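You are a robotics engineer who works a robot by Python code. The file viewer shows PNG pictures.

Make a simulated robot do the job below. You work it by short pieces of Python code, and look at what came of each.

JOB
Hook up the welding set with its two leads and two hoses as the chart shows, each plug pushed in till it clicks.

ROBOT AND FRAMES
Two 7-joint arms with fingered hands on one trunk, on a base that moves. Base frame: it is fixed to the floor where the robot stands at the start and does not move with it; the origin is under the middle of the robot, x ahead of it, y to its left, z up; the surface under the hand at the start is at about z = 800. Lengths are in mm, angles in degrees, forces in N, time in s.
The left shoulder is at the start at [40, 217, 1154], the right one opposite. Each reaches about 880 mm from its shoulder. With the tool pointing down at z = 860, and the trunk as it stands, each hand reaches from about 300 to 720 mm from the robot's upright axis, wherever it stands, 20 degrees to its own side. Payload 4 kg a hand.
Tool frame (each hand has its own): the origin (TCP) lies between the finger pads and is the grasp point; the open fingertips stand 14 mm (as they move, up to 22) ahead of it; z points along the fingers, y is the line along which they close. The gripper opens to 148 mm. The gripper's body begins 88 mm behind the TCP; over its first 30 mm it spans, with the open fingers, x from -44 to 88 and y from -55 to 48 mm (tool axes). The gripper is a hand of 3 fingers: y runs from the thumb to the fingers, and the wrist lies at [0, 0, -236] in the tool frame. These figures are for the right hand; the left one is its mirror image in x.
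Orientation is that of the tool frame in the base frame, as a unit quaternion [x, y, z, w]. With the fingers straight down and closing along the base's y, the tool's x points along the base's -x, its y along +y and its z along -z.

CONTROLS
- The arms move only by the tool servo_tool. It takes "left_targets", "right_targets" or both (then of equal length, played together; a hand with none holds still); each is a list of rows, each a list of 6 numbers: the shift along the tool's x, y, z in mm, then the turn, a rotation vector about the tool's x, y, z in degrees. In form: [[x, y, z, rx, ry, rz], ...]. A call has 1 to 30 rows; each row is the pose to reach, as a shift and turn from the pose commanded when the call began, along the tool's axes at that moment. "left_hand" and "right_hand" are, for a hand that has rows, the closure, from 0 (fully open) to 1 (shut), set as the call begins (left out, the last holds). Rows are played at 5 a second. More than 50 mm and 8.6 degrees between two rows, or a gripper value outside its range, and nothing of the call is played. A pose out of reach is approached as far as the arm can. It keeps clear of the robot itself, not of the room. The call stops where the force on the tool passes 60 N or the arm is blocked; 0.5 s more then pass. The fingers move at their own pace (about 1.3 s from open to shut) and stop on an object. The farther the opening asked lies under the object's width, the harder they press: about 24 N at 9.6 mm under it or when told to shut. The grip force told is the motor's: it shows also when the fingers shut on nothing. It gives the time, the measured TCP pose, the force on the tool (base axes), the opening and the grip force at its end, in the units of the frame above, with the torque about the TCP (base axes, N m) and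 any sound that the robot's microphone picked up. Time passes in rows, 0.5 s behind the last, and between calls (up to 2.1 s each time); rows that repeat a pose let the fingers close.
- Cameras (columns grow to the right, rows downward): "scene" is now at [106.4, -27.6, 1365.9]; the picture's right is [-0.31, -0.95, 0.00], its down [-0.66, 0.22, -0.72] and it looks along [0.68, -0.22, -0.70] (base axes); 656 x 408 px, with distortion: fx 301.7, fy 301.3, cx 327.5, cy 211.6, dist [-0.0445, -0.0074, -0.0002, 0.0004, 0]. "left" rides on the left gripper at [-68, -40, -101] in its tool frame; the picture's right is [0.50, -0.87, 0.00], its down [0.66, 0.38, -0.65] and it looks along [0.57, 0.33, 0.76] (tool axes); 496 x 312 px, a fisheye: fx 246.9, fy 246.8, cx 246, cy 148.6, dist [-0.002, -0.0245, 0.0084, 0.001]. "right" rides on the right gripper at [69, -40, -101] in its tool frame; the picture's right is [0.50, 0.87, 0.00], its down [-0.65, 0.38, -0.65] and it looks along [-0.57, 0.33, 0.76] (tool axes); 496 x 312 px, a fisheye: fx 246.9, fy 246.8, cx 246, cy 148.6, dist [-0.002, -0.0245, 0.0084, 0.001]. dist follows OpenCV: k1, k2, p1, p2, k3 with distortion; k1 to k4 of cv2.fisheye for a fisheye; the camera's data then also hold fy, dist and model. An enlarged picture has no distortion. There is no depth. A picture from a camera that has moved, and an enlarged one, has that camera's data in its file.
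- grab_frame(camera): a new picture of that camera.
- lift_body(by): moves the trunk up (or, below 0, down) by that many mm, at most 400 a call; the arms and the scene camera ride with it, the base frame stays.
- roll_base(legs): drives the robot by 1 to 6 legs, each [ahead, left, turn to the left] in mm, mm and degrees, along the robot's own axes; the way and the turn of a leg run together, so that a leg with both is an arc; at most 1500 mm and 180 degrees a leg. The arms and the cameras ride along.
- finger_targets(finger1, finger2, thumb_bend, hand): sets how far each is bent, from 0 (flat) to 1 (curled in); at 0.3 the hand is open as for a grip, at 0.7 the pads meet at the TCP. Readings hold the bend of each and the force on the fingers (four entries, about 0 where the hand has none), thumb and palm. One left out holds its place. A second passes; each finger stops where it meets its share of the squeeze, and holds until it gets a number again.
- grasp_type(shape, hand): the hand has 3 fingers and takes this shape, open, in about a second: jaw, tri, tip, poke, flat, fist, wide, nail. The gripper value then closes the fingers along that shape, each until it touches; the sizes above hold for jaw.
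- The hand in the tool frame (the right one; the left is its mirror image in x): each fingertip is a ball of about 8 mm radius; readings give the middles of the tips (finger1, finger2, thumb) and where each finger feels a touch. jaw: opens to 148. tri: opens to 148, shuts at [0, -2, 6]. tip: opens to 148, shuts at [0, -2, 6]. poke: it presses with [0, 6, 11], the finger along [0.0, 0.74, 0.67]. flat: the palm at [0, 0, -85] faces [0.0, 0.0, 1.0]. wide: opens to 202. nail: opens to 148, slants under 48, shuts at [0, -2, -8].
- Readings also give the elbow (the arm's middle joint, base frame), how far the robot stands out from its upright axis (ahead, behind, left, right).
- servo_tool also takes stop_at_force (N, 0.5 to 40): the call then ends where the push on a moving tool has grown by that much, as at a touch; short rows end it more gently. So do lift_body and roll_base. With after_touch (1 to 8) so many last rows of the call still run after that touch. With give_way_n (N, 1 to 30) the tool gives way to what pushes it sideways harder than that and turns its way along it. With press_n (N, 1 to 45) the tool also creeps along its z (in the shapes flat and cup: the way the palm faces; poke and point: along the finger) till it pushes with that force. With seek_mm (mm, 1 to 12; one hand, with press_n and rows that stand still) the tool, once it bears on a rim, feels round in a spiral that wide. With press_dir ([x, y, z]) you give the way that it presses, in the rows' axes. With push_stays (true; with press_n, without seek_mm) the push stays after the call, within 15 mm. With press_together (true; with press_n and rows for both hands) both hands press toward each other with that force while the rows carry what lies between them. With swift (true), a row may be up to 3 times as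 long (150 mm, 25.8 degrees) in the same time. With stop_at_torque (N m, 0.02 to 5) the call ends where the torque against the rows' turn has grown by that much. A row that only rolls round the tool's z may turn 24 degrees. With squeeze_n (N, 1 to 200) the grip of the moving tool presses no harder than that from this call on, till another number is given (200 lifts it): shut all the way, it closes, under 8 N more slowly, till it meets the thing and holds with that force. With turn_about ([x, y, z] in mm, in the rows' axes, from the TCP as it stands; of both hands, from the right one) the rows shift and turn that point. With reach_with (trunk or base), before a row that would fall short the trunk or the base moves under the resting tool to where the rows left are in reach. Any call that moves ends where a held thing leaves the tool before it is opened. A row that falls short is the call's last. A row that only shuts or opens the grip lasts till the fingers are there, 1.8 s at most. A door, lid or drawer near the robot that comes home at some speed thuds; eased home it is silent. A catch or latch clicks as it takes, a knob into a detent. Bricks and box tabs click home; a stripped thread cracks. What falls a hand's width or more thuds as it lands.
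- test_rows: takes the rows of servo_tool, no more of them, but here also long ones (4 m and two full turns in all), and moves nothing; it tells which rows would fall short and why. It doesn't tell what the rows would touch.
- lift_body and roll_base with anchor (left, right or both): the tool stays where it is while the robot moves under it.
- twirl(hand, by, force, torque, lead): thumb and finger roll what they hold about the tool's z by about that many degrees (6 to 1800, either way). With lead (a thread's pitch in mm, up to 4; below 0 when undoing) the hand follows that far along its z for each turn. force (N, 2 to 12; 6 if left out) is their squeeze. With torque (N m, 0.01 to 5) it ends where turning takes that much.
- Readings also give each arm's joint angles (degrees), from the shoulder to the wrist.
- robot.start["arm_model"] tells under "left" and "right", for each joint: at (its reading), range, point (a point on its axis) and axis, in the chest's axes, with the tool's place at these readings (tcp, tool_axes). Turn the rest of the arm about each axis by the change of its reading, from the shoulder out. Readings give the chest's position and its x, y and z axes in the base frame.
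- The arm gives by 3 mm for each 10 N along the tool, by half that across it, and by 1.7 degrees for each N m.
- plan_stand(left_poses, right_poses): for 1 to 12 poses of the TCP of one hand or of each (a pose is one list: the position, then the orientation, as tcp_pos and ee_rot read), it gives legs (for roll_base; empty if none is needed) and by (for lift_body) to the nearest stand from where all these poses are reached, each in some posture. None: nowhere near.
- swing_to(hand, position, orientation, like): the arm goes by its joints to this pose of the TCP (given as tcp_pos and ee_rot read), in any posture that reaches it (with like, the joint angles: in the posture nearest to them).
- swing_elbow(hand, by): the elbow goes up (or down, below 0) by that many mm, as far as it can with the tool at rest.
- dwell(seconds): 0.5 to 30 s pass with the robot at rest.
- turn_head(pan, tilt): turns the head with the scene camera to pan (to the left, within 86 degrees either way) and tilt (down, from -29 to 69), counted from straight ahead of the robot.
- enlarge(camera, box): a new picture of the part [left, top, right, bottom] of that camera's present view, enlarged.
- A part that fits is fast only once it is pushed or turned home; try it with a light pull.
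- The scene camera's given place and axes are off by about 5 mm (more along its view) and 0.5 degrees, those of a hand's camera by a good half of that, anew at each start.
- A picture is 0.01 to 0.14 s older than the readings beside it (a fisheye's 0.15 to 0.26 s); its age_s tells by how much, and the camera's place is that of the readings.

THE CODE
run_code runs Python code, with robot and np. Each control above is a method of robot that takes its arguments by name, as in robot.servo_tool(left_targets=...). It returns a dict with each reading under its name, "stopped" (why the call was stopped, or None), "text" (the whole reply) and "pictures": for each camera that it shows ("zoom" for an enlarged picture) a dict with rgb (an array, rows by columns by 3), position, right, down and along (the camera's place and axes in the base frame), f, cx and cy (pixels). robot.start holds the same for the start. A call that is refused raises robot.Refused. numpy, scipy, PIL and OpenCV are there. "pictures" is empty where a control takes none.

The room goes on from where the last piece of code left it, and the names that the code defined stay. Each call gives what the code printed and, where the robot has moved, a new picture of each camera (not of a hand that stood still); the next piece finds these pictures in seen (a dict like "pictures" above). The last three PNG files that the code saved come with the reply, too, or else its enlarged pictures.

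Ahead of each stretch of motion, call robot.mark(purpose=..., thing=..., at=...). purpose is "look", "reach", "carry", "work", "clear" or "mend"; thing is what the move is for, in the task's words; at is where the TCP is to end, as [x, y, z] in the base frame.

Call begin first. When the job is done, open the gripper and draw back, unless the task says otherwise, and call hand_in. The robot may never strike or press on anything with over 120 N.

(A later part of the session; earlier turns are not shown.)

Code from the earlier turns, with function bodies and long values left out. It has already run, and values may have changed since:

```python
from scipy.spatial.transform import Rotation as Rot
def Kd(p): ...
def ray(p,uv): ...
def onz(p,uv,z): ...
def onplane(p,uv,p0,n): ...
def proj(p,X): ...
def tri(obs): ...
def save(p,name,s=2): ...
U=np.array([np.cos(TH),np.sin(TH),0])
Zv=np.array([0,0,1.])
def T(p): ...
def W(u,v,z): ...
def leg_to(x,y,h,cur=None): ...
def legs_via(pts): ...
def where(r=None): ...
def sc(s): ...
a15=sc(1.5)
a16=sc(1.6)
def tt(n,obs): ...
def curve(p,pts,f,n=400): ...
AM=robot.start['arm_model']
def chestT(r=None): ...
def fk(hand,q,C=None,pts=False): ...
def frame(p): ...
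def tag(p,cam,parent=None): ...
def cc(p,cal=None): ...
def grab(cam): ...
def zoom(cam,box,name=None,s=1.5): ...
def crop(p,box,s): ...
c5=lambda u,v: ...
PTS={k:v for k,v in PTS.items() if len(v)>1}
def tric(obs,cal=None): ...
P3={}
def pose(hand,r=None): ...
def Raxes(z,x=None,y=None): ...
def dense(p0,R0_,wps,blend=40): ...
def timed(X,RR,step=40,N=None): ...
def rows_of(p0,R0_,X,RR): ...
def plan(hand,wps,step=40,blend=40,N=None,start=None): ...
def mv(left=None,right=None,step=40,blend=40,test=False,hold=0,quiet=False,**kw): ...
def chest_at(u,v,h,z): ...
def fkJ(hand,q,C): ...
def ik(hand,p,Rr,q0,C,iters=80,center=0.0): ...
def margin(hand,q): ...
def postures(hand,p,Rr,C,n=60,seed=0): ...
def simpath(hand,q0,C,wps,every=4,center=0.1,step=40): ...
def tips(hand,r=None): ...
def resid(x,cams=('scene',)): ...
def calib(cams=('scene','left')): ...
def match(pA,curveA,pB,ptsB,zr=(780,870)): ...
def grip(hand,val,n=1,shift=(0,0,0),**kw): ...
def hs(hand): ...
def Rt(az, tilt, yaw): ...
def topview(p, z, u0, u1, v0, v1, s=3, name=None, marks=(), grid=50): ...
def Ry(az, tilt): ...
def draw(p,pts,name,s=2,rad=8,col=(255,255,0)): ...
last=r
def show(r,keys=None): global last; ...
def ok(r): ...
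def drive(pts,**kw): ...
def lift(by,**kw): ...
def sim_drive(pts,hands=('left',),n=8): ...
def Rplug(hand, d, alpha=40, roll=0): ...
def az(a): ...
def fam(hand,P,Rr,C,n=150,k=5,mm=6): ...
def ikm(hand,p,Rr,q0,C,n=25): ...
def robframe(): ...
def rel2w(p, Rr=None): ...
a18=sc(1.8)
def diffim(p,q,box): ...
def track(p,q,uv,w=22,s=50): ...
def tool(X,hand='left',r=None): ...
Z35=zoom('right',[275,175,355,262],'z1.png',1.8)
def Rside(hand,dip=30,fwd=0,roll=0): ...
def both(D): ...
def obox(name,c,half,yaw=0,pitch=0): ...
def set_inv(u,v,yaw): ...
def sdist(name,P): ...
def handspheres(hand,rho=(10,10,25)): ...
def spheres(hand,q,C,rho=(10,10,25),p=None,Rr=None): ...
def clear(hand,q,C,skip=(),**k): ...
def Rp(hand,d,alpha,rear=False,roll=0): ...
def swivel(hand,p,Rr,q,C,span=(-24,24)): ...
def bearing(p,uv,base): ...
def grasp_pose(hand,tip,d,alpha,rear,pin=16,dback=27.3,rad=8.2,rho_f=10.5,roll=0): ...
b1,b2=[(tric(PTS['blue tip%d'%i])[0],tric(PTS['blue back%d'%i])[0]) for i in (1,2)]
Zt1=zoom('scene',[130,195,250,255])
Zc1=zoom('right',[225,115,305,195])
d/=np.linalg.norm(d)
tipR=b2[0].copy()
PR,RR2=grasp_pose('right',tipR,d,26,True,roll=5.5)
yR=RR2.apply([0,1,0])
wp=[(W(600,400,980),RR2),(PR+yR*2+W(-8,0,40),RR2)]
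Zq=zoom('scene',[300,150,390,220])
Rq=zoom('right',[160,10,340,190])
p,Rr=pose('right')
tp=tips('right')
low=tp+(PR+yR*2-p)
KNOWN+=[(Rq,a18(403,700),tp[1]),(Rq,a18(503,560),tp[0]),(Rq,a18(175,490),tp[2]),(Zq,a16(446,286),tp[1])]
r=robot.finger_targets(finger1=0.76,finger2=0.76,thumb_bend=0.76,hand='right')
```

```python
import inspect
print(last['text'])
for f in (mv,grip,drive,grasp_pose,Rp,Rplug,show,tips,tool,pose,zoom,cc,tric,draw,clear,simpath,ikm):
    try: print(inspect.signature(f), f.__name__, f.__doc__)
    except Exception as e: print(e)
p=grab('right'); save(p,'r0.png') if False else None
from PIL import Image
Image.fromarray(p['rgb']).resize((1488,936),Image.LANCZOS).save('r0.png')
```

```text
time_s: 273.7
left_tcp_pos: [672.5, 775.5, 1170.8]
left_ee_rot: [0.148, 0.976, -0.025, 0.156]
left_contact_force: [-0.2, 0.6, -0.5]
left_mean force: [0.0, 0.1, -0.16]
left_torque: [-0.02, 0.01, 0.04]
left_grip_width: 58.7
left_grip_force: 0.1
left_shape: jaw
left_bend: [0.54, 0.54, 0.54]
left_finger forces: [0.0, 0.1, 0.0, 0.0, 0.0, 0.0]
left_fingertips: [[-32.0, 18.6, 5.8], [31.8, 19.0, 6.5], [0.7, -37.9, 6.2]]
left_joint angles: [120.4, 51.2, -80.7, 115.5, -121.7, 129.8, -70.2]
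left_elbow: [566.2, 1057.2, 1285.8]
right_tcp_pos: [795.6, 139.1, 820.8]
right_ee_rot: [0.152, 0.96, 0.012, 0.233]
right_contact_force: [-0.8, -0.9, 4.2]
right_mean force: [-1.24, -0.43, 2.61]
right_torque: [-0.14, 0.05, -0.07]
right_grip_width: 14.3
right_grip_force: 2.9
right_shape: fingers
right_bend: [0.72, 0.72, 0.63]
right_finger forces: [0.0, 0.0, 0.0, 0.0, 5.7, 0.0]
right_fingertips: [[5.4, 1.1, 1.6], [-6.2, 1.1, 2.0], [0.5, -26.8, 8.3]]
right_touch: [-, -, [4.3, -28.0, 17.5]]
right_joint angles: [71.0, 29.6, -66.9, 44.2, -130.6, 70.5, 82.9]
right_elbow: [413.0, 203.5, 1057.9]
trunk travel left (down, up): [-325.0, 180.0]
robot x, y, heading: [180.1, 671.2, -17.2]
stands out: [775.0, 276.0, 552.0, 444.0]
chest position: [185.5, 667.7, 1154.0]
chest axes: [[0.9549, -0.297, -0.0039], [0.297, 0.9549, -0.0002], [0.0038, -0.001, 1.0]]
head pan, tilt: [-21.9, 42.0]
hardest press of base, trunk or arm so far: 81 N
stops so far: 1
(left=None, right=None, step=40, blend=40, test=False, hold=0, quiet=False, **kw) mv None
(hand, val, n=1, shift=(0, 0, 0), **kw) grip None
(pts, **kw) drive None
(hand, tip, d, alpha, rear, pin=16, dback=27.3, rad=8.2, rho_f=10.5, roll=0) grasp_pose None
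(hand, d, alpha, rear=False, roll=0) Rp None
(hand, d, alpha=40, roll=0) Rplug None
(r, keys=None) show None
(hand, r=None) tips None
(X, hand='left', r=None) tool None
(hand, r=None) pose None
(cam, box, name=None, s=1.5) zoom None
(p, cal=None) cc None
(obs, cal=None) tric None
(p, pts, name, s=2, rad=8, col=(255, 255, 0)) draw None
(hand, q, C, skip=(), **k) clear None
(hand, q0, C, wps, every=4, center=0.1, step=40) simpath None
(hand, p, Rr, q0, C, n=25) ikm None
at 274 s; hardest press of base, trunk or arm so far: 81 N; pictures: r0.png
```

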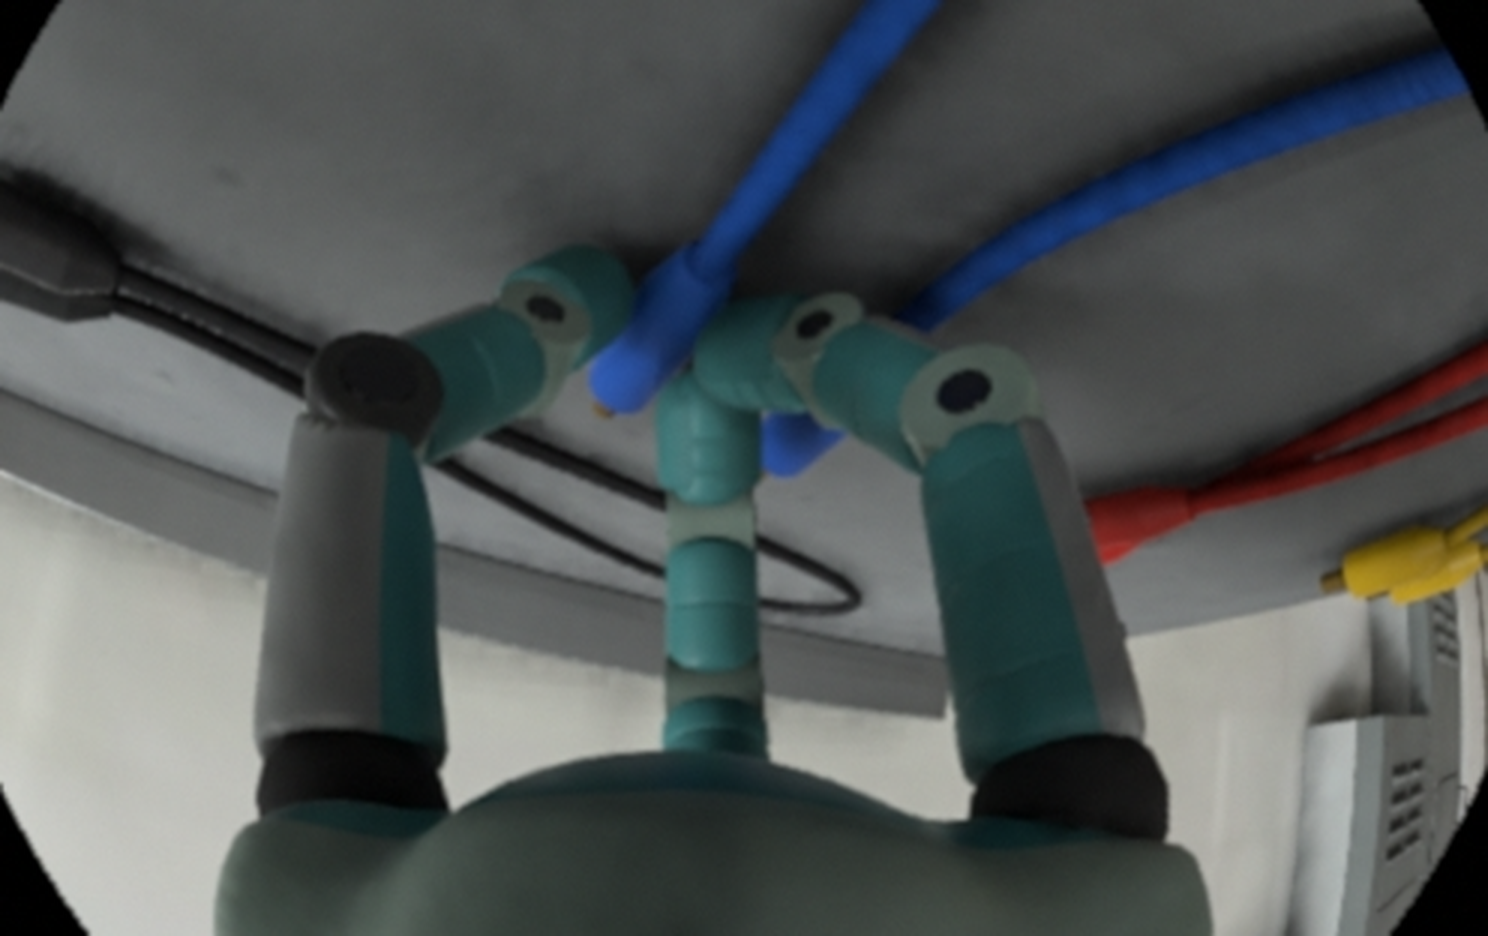

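```python
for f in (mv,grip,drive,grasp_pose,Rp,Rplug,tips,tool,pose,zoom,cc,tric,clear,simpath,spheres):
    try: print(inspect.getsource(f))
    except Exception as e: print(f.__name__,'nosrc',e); 
print(tips('right'))
P,R=pose('right'); print(T(P), R.as_matrix().round(3))
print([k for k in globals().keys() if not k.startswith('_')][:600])
zoom('right',[150,60,330,173],'r1.png',s=2)
```

```text
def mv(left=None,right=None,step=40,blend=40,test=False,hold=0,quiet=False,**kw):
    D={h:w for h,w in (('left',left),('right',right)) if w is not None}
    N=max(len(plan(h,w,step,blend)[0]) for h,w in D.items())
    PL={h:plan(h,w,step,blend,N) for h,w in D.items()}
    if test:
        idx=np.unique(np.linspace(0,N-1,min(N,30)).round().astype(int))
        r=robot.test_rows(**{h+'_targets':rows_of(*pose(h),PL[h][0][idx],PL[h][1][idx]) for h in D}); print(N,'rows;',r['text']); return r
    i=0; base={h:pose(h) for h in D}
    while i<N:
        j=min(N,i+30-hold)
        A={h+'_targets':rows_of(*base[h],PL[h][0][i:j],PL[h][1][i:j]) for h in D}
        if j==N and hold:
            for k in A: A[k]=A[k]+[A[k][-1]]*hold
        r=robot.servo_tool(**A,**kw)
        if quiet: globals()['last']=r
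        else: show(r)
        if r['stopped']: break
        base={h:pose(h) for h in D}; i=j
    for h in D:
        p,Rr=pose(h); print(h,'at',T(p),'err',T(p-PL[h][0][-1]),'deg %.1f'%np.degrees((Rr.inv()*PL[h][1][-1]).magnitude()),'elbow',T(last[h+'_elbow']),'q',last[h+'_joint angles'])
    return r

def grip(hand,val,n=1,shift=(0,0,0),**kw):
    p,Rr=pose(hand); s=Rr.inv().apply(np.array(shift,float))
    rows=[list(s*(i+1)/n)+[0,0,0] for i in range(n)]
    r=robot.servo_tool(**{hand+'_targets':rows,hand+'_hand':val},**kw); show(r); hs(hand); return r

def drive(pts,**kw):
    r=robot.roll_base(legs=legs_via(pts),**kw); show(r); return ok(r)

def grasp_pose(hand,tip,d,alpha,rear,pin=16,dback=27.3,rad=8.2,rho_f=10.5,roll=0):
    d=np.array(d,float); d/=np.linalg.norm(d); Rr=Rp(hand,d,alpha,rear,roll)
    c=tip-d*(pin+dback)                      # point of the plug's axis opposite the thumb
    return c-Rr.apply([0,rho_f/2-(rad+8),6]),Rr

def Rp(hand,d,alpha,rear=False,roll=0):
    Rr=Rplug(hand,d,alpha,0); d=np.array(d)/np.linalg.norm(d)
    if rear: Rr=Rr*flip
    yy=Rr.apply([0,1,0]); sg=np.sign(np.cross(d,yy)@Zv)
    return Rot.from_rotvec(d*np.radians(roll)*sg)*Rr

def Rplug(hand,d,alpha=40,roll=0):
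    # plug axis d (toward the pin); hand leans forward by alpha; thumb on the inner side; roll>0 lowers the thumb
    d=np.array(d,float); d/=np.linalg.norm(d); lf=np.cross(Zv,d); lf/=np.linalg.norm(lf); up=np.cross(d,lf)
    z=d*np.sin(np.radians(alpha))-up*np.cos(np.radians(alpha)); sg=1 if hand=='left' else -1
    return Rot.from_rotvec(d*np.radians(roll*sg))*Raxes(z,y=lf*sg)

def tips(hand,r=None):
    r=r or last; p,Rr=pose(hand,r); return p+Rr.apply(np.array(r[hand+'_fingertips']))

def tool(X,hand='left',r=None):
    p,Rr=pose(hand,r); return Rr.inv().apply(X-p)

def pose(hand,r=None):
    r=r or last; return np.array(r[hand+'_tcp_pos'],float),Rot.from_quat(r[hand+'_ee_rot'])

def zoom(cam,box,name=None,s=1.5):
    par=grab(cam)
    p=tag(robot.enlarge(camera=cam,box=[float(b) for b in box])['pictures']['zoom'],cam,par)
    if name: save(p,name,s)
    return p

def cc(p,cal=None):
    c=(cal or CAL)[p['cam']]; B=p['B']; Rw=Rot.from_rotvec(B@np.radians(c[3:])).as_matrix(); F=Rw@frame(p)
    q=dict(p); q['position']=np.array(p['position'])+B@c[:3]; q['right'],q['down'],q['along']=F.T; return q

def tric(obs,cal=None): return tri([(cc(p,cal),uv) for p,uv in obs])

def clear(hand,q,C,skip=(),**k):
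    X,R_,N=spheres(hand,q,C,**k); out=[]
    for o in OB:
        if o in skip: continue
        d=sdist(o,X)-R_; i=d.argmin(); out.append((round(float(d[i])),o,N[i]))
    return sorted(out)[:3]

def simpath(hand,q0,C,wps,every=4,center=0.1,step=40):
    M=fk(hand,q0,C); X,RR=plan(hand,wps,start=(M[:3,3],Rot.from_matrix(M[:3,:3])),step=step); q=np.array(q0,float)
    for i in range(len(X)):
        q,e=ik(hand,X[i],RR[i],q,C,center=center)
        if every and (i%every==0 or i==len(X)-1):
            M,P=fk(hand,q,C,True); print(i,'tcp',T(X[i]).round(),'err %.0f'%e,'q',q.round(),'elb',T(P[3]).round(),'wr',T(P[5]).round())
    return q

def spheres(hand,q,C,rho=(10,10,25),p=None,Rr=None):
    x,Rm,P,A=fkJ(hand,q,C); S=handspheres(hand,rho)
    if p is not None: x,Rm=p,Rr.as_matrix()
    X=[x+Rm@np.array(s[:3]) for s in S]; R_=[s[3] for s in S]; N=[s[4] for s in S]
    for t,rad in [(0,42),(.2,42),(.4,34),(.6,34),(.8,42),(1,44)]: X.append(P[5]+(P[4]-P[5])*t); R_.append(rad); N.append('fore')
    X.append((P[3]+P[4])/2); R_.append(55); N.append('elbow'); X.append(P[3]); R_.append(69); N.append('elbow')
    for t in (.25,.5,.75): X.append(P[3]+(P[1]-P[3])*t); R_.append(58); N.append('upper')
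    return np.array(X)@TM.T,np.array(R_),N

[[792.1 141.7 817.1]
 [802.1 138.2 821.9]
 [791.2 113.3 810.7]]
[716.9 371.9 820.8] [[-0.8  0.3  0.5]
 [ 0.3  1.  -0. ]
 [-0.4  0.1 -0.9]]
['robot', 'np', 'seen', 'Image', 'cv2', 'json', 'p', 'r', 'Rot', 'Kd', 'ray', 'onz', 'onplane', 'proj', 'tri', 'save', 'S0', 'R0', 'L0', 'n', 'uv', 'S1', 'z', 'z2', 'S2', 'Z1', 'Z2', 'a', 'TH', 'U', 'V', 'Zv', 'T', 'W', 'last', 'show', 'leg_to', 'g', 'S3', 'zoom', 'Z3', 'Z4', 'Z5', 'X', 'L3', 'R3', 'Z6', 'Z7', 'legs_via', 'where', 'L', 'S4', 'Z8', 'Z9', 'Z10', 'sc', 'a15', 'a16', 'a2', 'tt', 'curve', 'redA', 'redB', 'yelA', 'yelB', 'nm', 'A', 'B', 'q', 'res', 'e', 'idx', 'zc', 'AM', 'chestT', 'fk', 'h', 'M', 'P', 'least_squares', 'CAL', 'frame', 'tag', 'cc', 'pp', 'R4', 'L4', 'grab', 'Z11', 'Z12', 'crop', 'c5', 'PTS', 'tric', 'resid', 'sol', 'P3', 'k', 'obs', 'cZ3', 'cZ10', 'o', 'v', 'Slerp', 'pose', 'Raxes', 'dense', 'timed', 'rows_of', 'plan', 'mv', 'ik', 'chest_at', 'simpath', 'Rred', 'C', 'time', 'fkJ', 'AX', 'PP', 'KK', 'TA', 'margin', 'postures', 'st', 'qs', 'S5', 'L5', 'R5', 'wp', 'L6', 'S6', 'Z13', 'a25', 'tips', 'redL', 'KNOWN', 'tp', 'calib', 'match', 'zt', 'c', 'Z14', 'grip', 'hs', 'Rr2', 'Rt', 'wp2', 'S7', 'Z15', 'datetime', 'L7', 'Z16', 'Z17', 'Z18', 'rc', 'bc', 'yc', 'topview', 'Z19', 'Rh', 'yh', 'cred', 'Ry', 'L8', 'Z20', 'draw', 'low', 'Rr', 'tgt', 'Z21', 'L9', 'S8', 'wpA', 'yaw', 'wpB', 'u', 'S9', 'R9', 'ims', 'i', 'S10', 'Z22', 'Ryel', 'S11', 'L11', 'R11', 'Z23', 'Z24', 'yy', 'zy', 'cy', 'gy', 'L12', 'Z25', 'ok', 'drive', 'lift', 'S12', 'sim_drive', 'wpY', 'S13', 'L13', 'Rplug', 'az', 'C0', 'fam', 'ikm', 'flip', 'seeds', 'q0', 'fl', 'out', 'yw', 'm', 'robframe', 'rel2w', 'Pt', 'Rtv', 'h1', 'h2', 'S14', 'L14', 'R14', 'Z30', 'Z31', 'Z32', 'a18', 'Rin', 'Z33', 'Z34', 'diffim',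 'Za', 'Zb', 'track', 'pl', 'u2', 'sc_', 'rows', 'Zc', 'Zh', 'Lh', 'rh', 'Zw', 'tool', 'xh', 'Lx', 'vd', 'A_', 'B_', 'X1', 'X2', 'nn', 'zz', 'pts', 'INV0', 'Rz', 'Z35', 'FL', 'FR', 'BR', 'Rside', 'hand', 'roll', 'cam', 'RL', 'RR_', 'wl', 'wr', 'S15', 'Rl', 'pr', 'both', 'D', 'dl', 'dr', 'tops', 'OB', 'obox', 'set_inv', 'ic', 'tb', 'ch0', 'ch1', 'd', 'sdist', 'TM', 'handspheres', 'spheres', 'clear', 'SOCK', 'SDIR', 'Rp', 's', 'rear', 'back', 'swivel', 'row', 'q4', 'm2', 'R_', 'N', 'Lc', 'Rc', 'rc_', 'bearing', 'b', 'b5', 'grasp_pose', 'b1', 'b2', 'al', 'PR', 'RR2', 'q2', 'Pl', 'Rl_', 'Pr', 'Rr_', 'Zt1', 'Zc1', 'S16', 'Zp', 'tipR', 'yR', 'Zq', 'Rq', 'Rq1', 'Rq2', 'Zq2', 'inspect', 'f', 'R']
at 274 s; hardest press of base, trunk or arm so far: 81 N; pictures: r1.png
```

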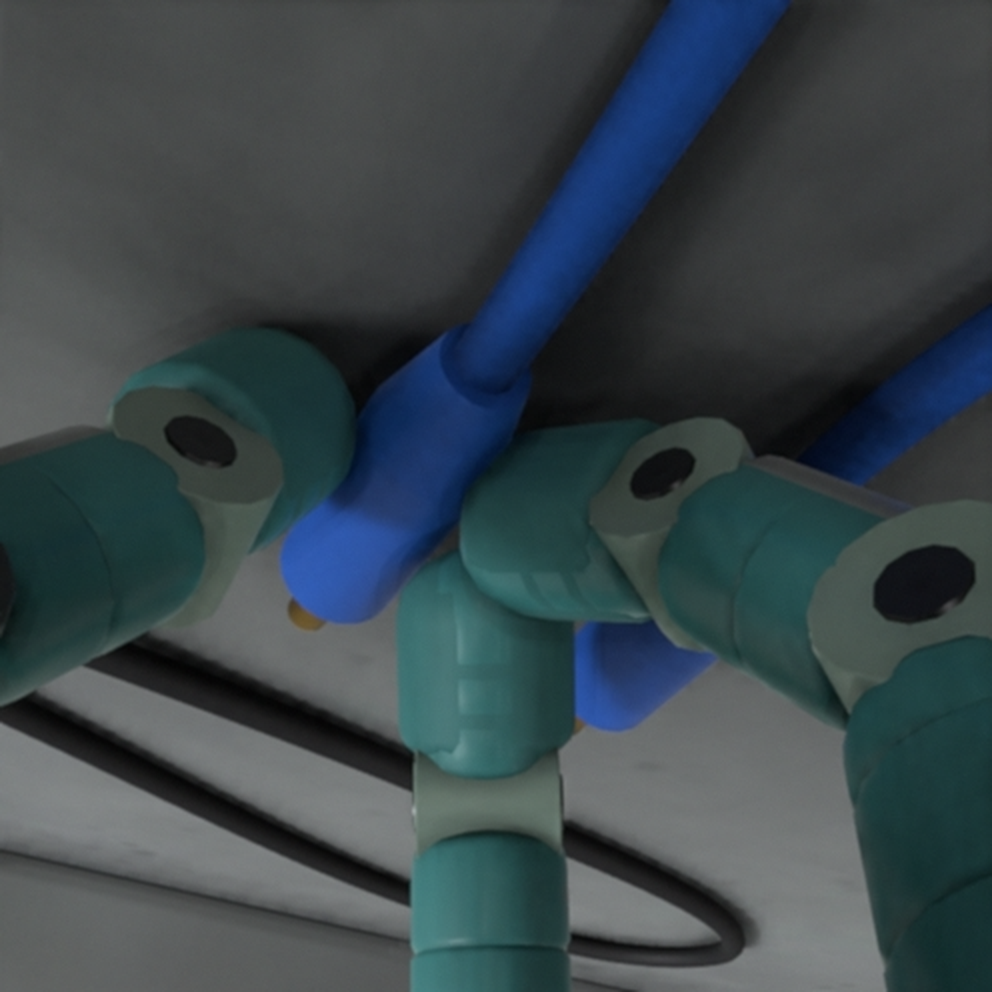

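```python
robot.mark(purpose='reach',thing='blue hose plug',at=list(W(717,369.5,821.5)))
r=robot.finger_targets(finger1=0.70,finger2=0.70,hand='right'); last=r; hs('right'); print([T(x) for x in tips('right')])
P,R=pose('right')
mv(right=[(P+W(0,-2.0,0.8)-W(0,0,0),R)],quiet=True,squeeze_n=200); hs('right'); print([T(x) for x in tips('right')], last['right_contact_force'])
```

```text
right w 16.4 F 2.2 bend [0.7, 0.7, 0.63] ff [0.0, 0.0, 0.0, 0.1, 4.6, 0.1] tips [[8.0, 3.7, 6.4], [-7.6, 4.1, 6.1], [0.2, -26.0, 9.3]] force [-0.8 -2.2  4.6] tq [-0.17, 0.03, -0.01]
[array([712.7, 376.1, 811.7]), array([726.5, 376. , 818.9]), array([721.3, 346.6, 809.8])]
right at [716.1 371.  822. ] err [-1.   1.4  0.6] deg 0.2 elbow [ 331.   320.1 1058.6] q [71.0, 29.7, -66.9, 44.2, -130.5, 70.6, 82.7]
   right w 16.4 F 1.4 bend [0.7, 0.7, 0.64] ff [0.4, 0.1, 0.1, 0.0, 2.6, 0.1] tips [[8.0, 3.7, 6.4], [-7.6, 4.1, 6.1], [0.2, -26.0, 9.3]] force [ 0.7 -0.8  2.8] tq [-0.06, 0.05, -0.04]
[array([711.7, 375.5, 813.1]), array([725.5, 375.4, 820.3]), array([720.5, 346. , 811.1])] [0.4, -1.0, 2.8]
at 275 s; hardest press of base, trunk or arm so far: 81 N; pictures: scene
```

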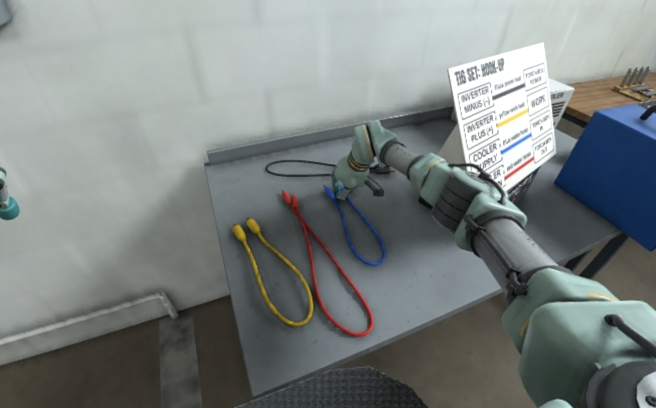

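```python
P,R=pose('right'); th=tips('right')[2]
dR=Rot.from_rotvec(U*np.radians(-4.0))
t2=th+dR.apply(tips('right')-th); print([T(x) for x in t2])
P2=th+dR.apply(P-th)
assert T(t2[0])[2]<T(tips('right')[0])[2]
mv(right=[(P2,dR*R)],quiet=True); hs('right'); print([T(x) for x in tips('right')], last['right_contact_force'])
r=robot.finger_targets(finger1=0.725,finger2=0.735,thumb_bend=0.8,hand='right'); last=r; hs('right'); print([T(x) for x in tips('right')],last['right_touch'])
zoom('right',[150,60,330,173],'r1.png',s=2);
```

```text
[array([711.7, 375.6, 811. ]), array([725.5, 376. , 818.3]), array([720.5, 346. , 811.1])]
right at [715.9 372.5 819.3] err [-0.2  0.8 -0.9] deg 0.4 elbow [ 332.4  321.8 1062.6] q [71.6, 29.3, -69.5, 45.9, -134.1, 71.4, 85.5]
   right w 15.6 F 1.9 bend [0.7, 0.69, 0.64] ff [1.1, 0.0, 0.1, 0.0, 1.5, 0.0] tips [[7.0, 3.6, 5.9], [-7.6, 4.1, 6.1], [0.2, -26.0, 9.3]] force [-0.   0.1  1.5] tq [-0.03, -0.01, 0.01]
[array([712.2, 376.3, 811. ]), array([725.4, 376.8, 817.3]), array([720.3, 346.9, 810.1])] [0.0, 0.1, 1.5]
   right w 11.3 F 19.7 bend [0.7, 0.71, 0.66] ff [10.6, 10.9, 0.0, 0.0, 17.3, 0.1] tips [[6.7, 4.6, 4.8], [-5.6, 5.0, 5.4], [-0.5, -19.9, 9.2]] force [-0.1  0.5  0.6] tq [-0.03, 0.01, 0.01]
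[array([711.7, 377.2, 812. ]), array([723. , 377.7, 816.9]), array([720.6, 352.9, 810.4])] [[5.8, 1.2, 7.1], [-4.9, 2.1, 11.1], [0.8, -14.8, 9.6]]
at 277 s; hardest press of base, trunk or arm so far: 81 N; pictures: scene, right, r1.png
```

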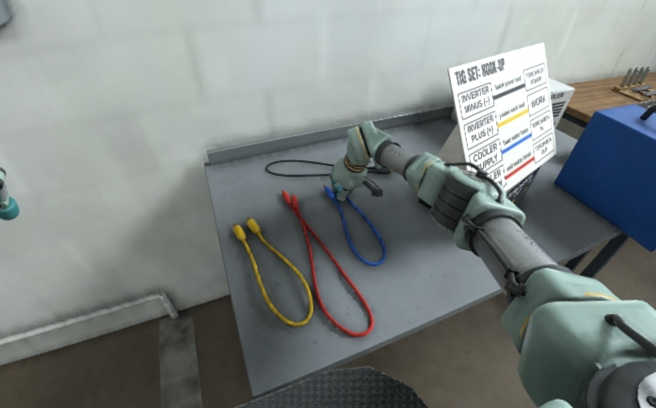

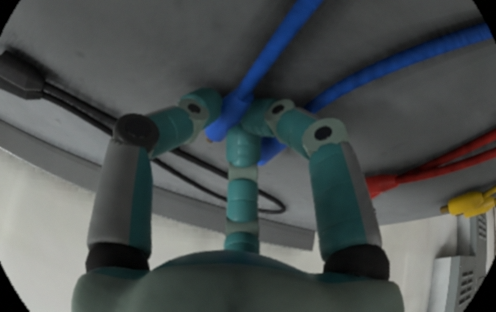

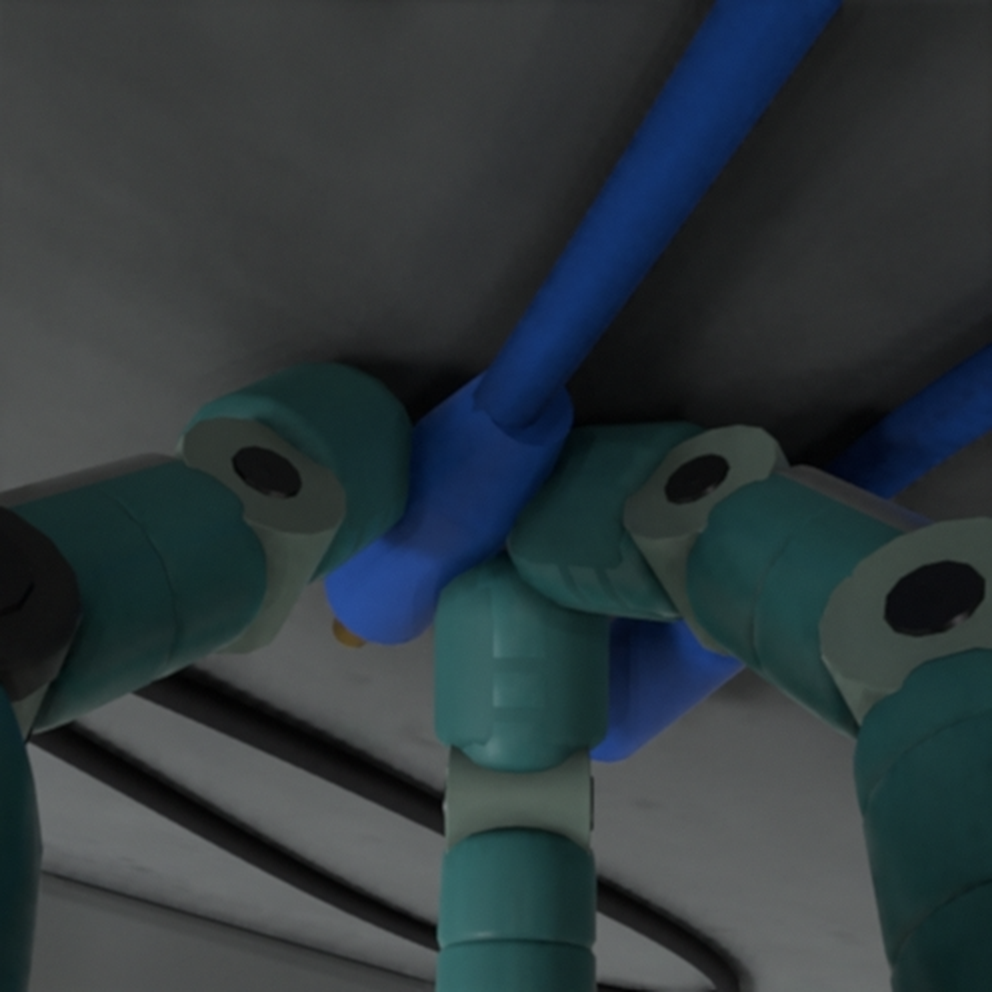

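```python
def armarm(qL,qR,C,rl=(20,20,40),rr=(10,10,20)):
    XL,RL_,NL=spheres('left',qL,C,rho=rl); XR,RR__,NR=spheres('right',qR,C,rho=rr)
    D=np.linalg.norm(XL[:,None]-XR[None],axis=2)-np.array(RL_)[:,None]-np.array(RR__)[None]; i,j=np.unravel_index(D.argmin(),D.shape)
    return round(D[i,j]),NL[i],NR[j]
PRg,RRg=pose('right')
qL0=np.array(last['left_joint angles']); qR0=np.array(last['right_joint angles'])
dL=az(6); PL_,RL_=grasp_pose('left',W(765.3,406.1,810.2),dL,30,False,roll=1.5)
print(T(PL_))
for base in [(-10,400,0),(-10,330,0),(-10,300,10),(-10,450,-10)]:
    C=chest_at(*base,1154)
    qL,e=ikm('left',PL_,RL_,qL0,C); M,P=fk('left',qL,C,True); print(base,'L',qL.round(),e,'elb',T(P[3]).round(),clear('left',qL,C,skip=('table',)))
    for hp,yw in [((450,300,1080),0),((480,310,980),0),((480,320,960),10),((430,300,960),20),((520,310,1000),0),((400,280,980),30)]:
        Rr=Rot.from_euler('z',yw,degrees=True)*RRg
        qR,e=ikm('right',W(*hp),Rr,qR0,C); M,P=fk('right',qR,C,True)
        print('   ',hp,yw,qR.round(),e,'elb',T(P[3]).round(),clear('right',qR,C,skip=('table',))[0],armarm(qL,qR,C))
```

```text
[718.1 412.  815.7]
(-10, 400, 0) L [  82.   -5. -108.   39. -127.   67.  -47.] 18 elb [ 388.  557. 1097.] [(121, 'chartbase', 'wrist'), (174, 'chart', 'fore'), (192, 'torch', 'finger')]
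    (450, 300, 1080) 0 [ 108.   32.  -83.  125. -132.  115.  144.] 28 elb [ 338.   14. 1259.] (48, 'chart', 'finger') (119, 'fore', 'finger')
    (480, 310, 980) 0 [  97.   31.  -92.  123. -143.  105.  150.] 21 elb [ 357.   22. 1198.] (41, 'chart', 'finger') (67, 'fore', 'finger')
    (480, 320, 960) 10 [  96.   32.  -95.  124. -141.   96.  144.] 23 elb [ 355.   16. 1189.] (48, 'chart', 'finger') (62, 'fore', 'finger')
    (430, 300, 960) 20 [  96.   39.  -93.  135. -140.   94.  140.] 24 elb [ 332.  -23. 1184.] (32, 'chart', 'finger') (115, 'fore', 'finger')
    (520, 310, 1000) 0 [ 101.   30.  -94.  114. -137.  100.  144.] 27 elb [ 357.   28. 1217.] (35, 'chart', 'finger') (45, 'fore', 'finger')
    (400, 280, 980) 30 [  97.   46.  -90.  140. -132.   91.  129.] 32 elb [ 303.  -59. 1192.] (25, 'chart', 'finger') (154, 'fore', 'finger')
(-10, 330, 0) L [  83.    7. -108.   52. -130.   66.  -44.] 30 elb [ 394.  561. 1105.] [(121, 'chartbase', 'wrist'), (174, 'chart', 'fore'), (192, 'torch', 'finger')]
    (450, 300, 1080) 0 [ 108.   21.  -83.  119. -134.  116.  148.] 24 elb [ 365.   14. 1267.] (48, 'chart', 'finger') (119, 'fore', 'finger')
    (480, 310, 980) 0 [  98.   19.  -92.  117. -144.  107.  154.] 18 elb [ 383.   22. 1202.] (41, 'chart', 'finger') (68, 'fore', 'finger')
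    (480, 320, 960) 10 [  96.   20.  -95.  118. -142.   99.  149.] 22 elb [ 382.   15. 1193.] (48, 'chart', 'finger') (63, 'fore', 'finger')
    (430, 300, 960) 20 [  96.   26.  -94.  130. -142.   97.  146.] 22 elb [ 370.  -20. 1191.] (32, 'chart', 'finger') (116, 'fore', 'finger')
    (520, 310, 1000) 0 [ 101.   19.  -94.  108. -138.  102.  148.] 24 elb [ 380.   24. 1222.] (35, 'chart', 'finger') (45, 'fore', 'finger')
    (400, 280, 980) 30 [  98.   32.  -91.  137. -136.   94.  138.] 28 elb [ 352.  -56. 1201.] (25, 'chart', 'finger') (155, 'fore', 'finger')
(-10, 300, 10) L [  79.   -8. -101.   31. -127.   63.  -62.] 15 elb [ 352.  502. 1084.] [(121, 'chartbase', 'wrist'), (173, 'chart', 'fore'), (192, 'torch', 'finger')]
    (450, 300, 1080) 0 [ 107.   26.  -82.  123. -138.  124.  152.] 20 elb [ 411.   21. 1261.] (48, 'chart', 'finger') (109, 'elbow', 'finger')
    (480, 310, 980) 0 [  97.   25.  -91.  122. -147.  115.  157.] 15 elb [ 426.   26. 1196.] (41, 'chart', 'finger') (58, 'fore', 'finger')
    (480, 320, 960) 10 [  95.   27.  -93.  123. -146.  106.  153.] 18 elb [ 425.   18. 1186.] (48, 'chart', 'finger') (53, 'fore', 'finger')
    (430, 300, 960) 20 [  95.   31.  -92.  135. -146.  105.  151.] 18 elb [ 418.  -11. 1183.] (32, 'chart', 'finger') (100, 'fore', 'finger')
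    (520, 310, 1000) 0 [ 100.   26.  -92.  114. -142.  109.  152.] 20 elb [ 422.   22. 1215.] (35, 'chart', 'finger') (40, 'fore', 'finger')
    (400, 280, 980) 30 [  97.   37.  -89.  142. -140.  102.  144.] 24 elb [ 405.  -44. 1193.] (25, 'chart', 'finger') (125, 'fore', 'finger')
(-10, 450, -10) L [  85.    4. -112.   50. -130.   70.  -35.] 27 elb [ 426.  592. 1110.] [(121, 'chartbase', 'wrist'), (174, 'chart', 'fore'), (192, 'torch', 'finger')]
    (450, 300, 1080) 0 [ 110.   30.  -87.  119. -127.  104.  138.] 34 elb [ 272.   23. 1269.] (48, 'chart', 'finger') (125, 'fore', 'finger')
    (480, 310, 980) 0 [  98.   27.  -94.  118. -138.   97.  143.] 26 elb [ 298.   33. 1204.] (41, 'chart', 'finger') (72, 'fore', 'finger')
    (480, 320, 960) 10 [  97.   28.  -96.  118. -136.   88.  137.] 28 elb [ 296.   28. 1195.] (48, 'chart', 'finger') (69, 'fore', 'finger')
    (430, 300, 960) 20 [  97.   36.  -95.  128. -134.   85.  131.] 30 elb [ 264.  -13. 1191.] (32, 'chart', 'finger') (122, 'fore', 'finger')
    (520, 310, 1000) 0 [ 102.   25.  -95.  108. -132.   92.  138.] 32 elb [ 302.   46. 1223.] (35, 'chart', 'finger') (45, 'fore', 'finger')
    (400, 280, 980) 30 [  99.   44.  -93.  133. -126.   82.  118.] 38 elb [ 230.  -46. 1198.] (25, 'chart', 'finger') (161, 'fore', 'finger')
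at 277 s; hardest press of base, trunk or arm so far: 81 N; pictures: none, as the robot has not moved
```

```python
robot.mark(purpose='carry',thing='blue hose',at=list(W(480,322,970)))
P,R=pose('right')
mv(right=[(P+W(-8,0,25),R)],step=15,quiet=True); hs('right'); print(last['right_touch'])
Zg=zoom('right',[150,60,330,173],'r1.png',s=2)
ff=last['right_finger forces']
print(ff)
```

```text
right at [706.  370.8 842.1] err [-1.8 -1.6 -2. ] deg 0.2 elbow [ 324.2  301.7 1070.1] q [72.8, 32.8, -70.4, 53.3, -135.3, 75.0, 88.4]
   right w 11.4 F 19.6 bend [0.7, 0.71, 0.66] ff [10.5, 12.7, 0.0, 0.1, 16.3, 0.0] tips [[5.8, 5.0, 5.9], [-5.8, 3.8, 5.1], [0.1, -21.1, 9.1]] force [-0.4  0.5 -0.8] tq [-0.03, -0.04, -0.02]
[[4.1, 0.8, 5.7], [-3.8, 1.4, 11.2], [-0.1, -15.9, 10.0]]
[10.5, 12.7, 0.0, 0.1, 16.3, 0.0]
at 278 s; hardest press of base, trunk or arm so far: 81 N; pictures: scene, right, r1.png
```

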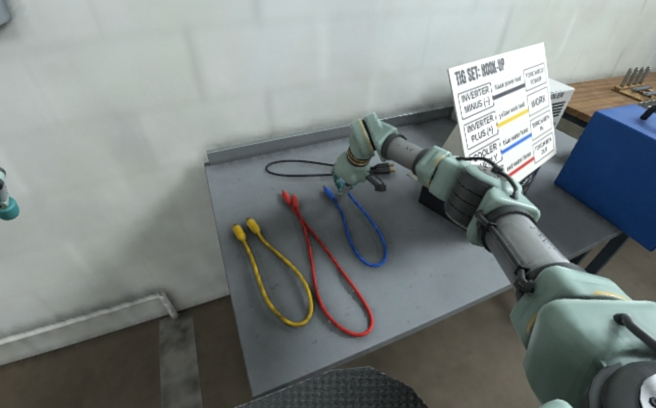

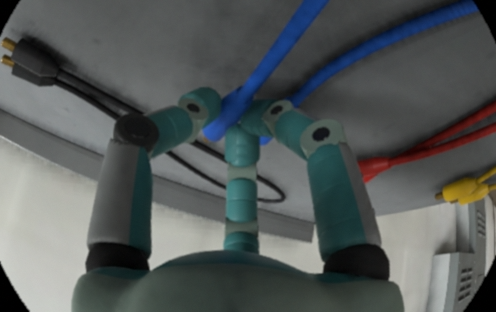

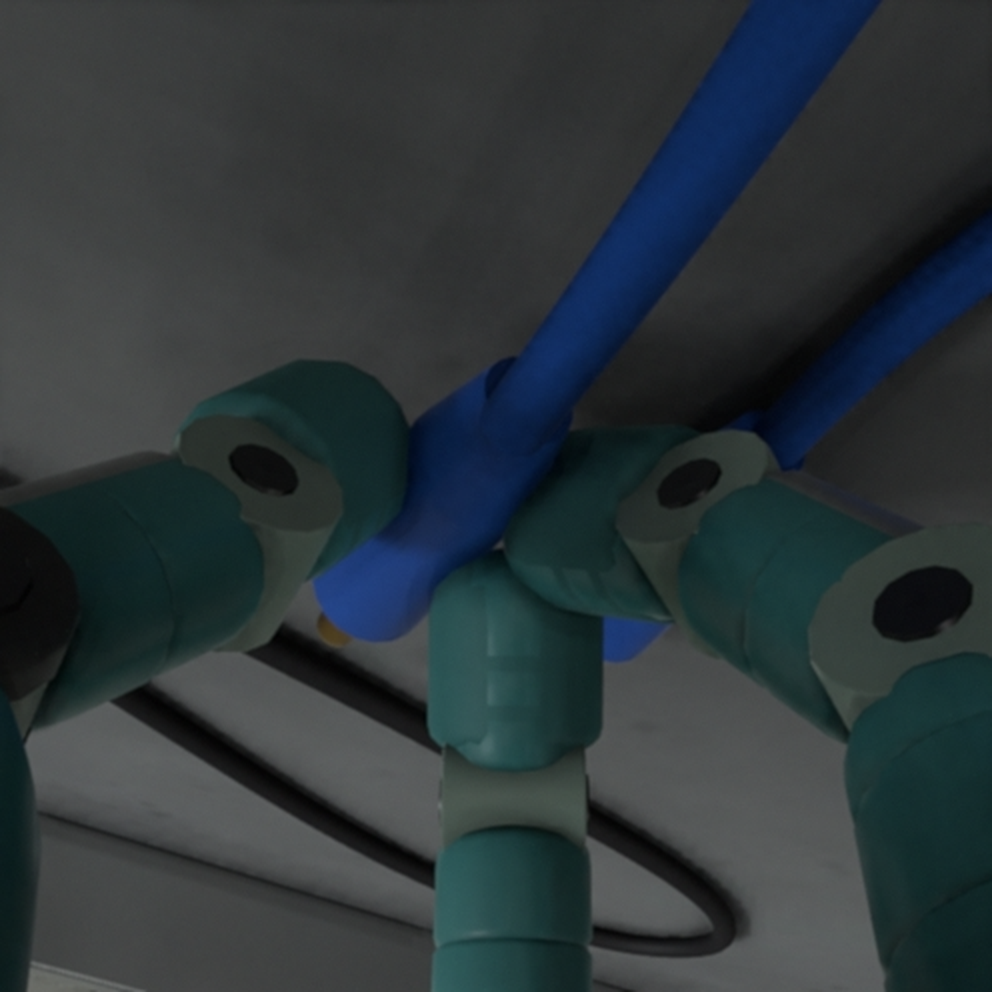

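```python
def simclear(hand,q0,C,wps,skip=('table',),rho=(10,10,20),center=0.1,step=40,every=3):
    M=fk(hand,q0,C); X,RR=plan(hand,wps,start=(M[:3,3],Rot.from_matrix(M[:3,:3])),step=step); q=np.array(q0,float); rg=np.array(AM[hand]['range']); worst=(999,)
    for i in range(len(X)):
        q,e=ik(hand,X[i],RR[i],q,C,center=center); c=clear(hand,q,C,skip=skip,rho=rho); worst=min(worst,c[0]+(i,))
        if every and (i%every==0 or i==len(X)-1):
            M,P=fk(hand,q,C,True); print(i,'tcp',T(X[i]).round(),'err %.0f'%e,'q',q.round(),'mg %.0f'%np.minimum(q-rg[:,0],rg[:,1]-q).min(),'elb',T(P[3]).round(),c[:2])
    print('worst',worst); return q
wp=[(W(640,360,920),RRg),(W(480,322,970),Rot.from_euler('z',5,degrees=True)*RRg)]
q=simclear('right',last['right_joint angles'],chestT(),wp)
for v_ in (620,550,480,400):
    C=chest_at(-20,v_,0,1154); q,e=ik('right',wp[-1][0],wp[-1][1],q,C,center=.1); M,P=fk('right',q,C,True); print(v_,q.round(),e.round(),T(P[3]).round(),clear('right',q,C,skip=('table',)))
print(T(last['left_elbow']),T(pose('left')[0]))
```

```text
0 tcp [690. 369. 861.] err 0 q [  74.   36.  -71.   60. -136.   78.   91.] mg 28 elb [ 316.  285. 1076.] [(53, 'chart', 'fore'), (55, 'chartbase', 'cam')]
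3 tcp [599. 350. 933.] err 0 q [  78.   53.  -73.   90. -136.   89.   99.] mg 28 elb [ 254.  203. 1113.] [(46, 'chartbase', 'finger'), (59, 'chart', 'fore')]
6 tcp [495. 326. 965.] err 0 q [  78.   69.  -71.  112. -133.   92.  100.] mg 31 elb [ 170.  145. 1133.] [(54, 'chart', 'finger'), (69, 'chartbase', 'finger')]
7 tcp [480. 322. 970.] err 0 q [  78.   72.  -70.  115. -132.   92.  100.] mg 29 elb [ 157.  139. 1136.] [(54, 'chart', 'finger'), (72, 'chartbase', 'finger')]
worst (46, 'chartbase', 'finger', 3)
620 [  80.   64.  -72.  122. -138.   99.  112.] 0.0 [ 206.   89. 1133.] [(54, 'chart', 'finger'), (68, 'chartbase', 'finger'), (142, 'torch', 'finger')]
550 [  82.   54.  -75.  125. -144.  105.  121.] 0.0 [ 258.   56. 1133.] [(54, 'chart', 'finger'), (68, 'chartbase', 'finger'), (142, 'torch', 'finger')]
480 [  85.   43.  -78.  125. -148.  110.  129.] 0.0 [ 308.   37. 1138.] [(54, 'chart', 'finger'), (68, 'chartbase', 'finger'), (142, 'torch', 'finger')]
400 [  88.   30.  -82.  121. -151.  113.  136.] 0.0 [ 352.   28. 1147.] [(54, 'chart', 'finger'), (68, 'chartbase', 'finger'), (142, 'torch', 'finger')]
[ 222.1 1178.5 1285.8] [ 408.   941.6 1170.9]
at 278 s; hardest press of base, trunk or arm so far: 81 N; pictures: none, as the robot has not moved
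```

```python
r=mv(right=wp,step=32,quiet=True); hs('right'); print(last['right_touch'], r['stopped'])
Sx=grab('scene')
if not r['stopped'] and last['right_finger forces'][4]>10:
    robot.mark(purpose='reach',thing='blue hose, second plug',at=list(PL_))
    drive([(-14,375,0)],anchor='right'); print(where(),T(pose('right')[0]),T(last['right_elbow'])); hs('right')
save(Sx,'s0.png',1.5)
```

```text
right at [480.4 322.9 968.6] err [ 0.4  0.9 -1.4] deg 0.2 elbow [ 155.6  135.4 1132.6] q [76.1, 71.5, -67.4, 115.8, -132.7, 93.4, 100.2]
   right w 10.9 F 19.1 bend [0.71, 0.71, 0.66] ff [10.3, 12.6, 0.0, 0.0, 15.9, 0.1] tips [[6.6, 3.5, 5.1], [-6.8, 3.3, 4.4], [0.1, -21.1, 9.1]] force [ 0.4  0.1 -0.4] tq [0.03, -0.05, 0.02]
[[3.9, -0.6, 8.2], [-5.1, 1.2, 11.1], [-0.3, -16.0, 10.4]] None
t 288.4 stopped: stopped in leg 1: the held thing left the tool; the commanded pose is now the measured one | base [-11. 383.] 0.0 | L [ 426.2  632.4 1169.9] F [-0.2  0.2  0.3] | R [482.4 328.7 968.6] F [ 0.5 -0.   0.4]
   > heard: thud
Traceback (most recent call last):
  File "code101", line 5, in <module>
    drive([(-14,375,0)],anchor='right'); print(where(),T(pose('right')[0]),T(last['right_elbow'])); hs('right')
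    ~~~~~^^^^^^^^^^^^^^^^^^^^^^^^^^^^^^
  File "code46", line 12, in drive
    r=robot.roll_base(legs=legs_via(pts),**kw); show(r); return ok(r)
                                                                ~~^^^
  File "code46", line 9, in ok
    if r['stopped']: raise RuntimeError(r['stopped'])
                     ^^^^^^^^^^^^^^^^^^^^^^^^^^^^^^^^
RuntimeError: stopped in leg 1: the held thing left the tool; the commanded pose is now the measured one
at 288 s; hardest press of base, trunk or arm so far: 81 N; pictures: scene, right, left
```

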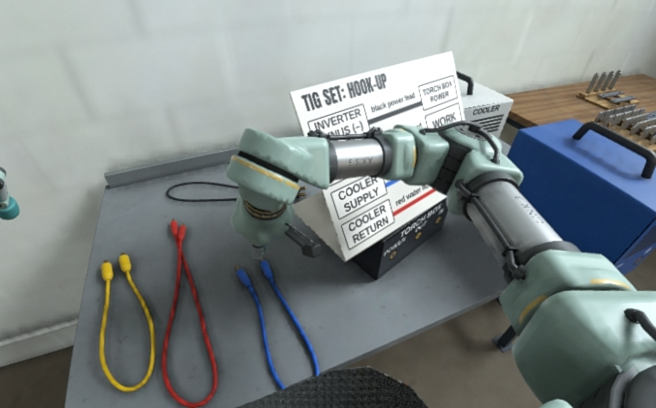

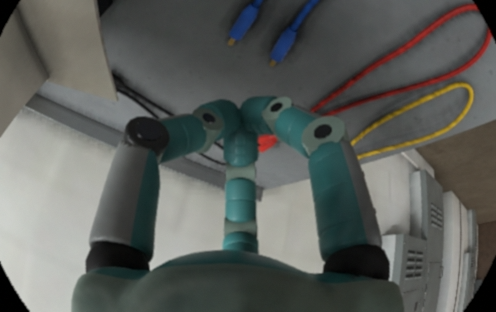

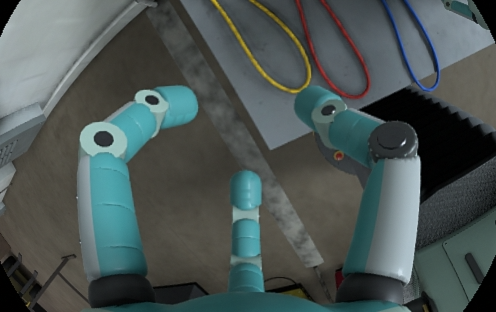

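```python
print(last['text'])
Pj=proj(cc(Sx),np.array([W(480,322,960)])); print(Pj)
Image.fromarray(Sx['rgb'][120:408,200:560]).resize((1440,1152),Image.LANCZOS).save('s0.png')
Sn=grab('scene'); Zn=zoom('scene',[190,228,370,408],'s1.png',s=1.5)
Rn=zoom('right',[190,0,330,88],'r1.png',s=2)
```

```text
time_s: 288.4
left_tcp_pos: [596.6, 475.0, 1169.9]
left_ee_rot: [0.148, 0.976, -0.025, 0.157]
left_contact_force: [-0.1, 0.2, 0.3]
left_torque: [0.01, -0.03, 0.0]
left_grip_width: 58.7
left_grip_force: 0.1
left_shape: jaw
left_bend: [0.54, 0.54, 0.54]
left_finger forces: [0.0, 0.0, 0.0, 0.0, 0.1, 0.0]
left_fingertips: [[-32.0, 18.6, 5.8], [31.8, 19.0, 6.5], [0.7, -37.9, 6.2]]
left_joint angles: [120.4, 51.2, -80.7, 115.4, -121.7, 129.8, -70.2]
left_elbow: [493.6, 756.8, 1287.1]
right_tcp_pos: [558.9, 168.4, 968.6]
right_ee_rot: [0.102, 0.968, -0.008, 0.228]
right_contact_force: [0.5, -0.2, 0.4]
right_torque: [-0.02, 0.01, 0.01]
right_grip_width: 0.2
right_grip_force: 0.0
right_shape: fingers
right_bend: [0.7, 0.71, 0.68]
right_finger forces: [0.0, 0.0, 0.0, 0.0, 0.0, 0.0]
right_fingertips: [[7.8, 4.5, 5.3], [-5.8, 3.0, 4.3], [0.0, -8.0, 5.3]]
right_joint angles: [85.2, 25.7, -78.7, 121.2, -156.5, 120.0, 134.8]
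right_elbow: [362.9, -77.2, 1132.1]
trunk travel left (down, up): [-325.0, 180.0]
robot x, y, heading: [104.5, 368.2, -17.5]
stands out: [524.0, 276.0, 552.0, 412.0]
chest position: [109.0, 368.3, 1153.0]
chest axes: [[0.9543, -0.2987, -0.0042], [0.2987, 0.9544, -0.0007], [0.0043, -0.0006, 1.0]]
head pan, tilt: [-21.9, 42.0]
heard: thud
hardest press of base, trunk or arm so far: 81 N
stops so far: 1
stopped in leg 1: the held thing left the tool; the commanded pose is now the measured one
[[406.8 198. ]]
at 288 s; hardest press of base, trunk or arm so far: 81 N; pictures: s0.png, s1.png, r1.png
```

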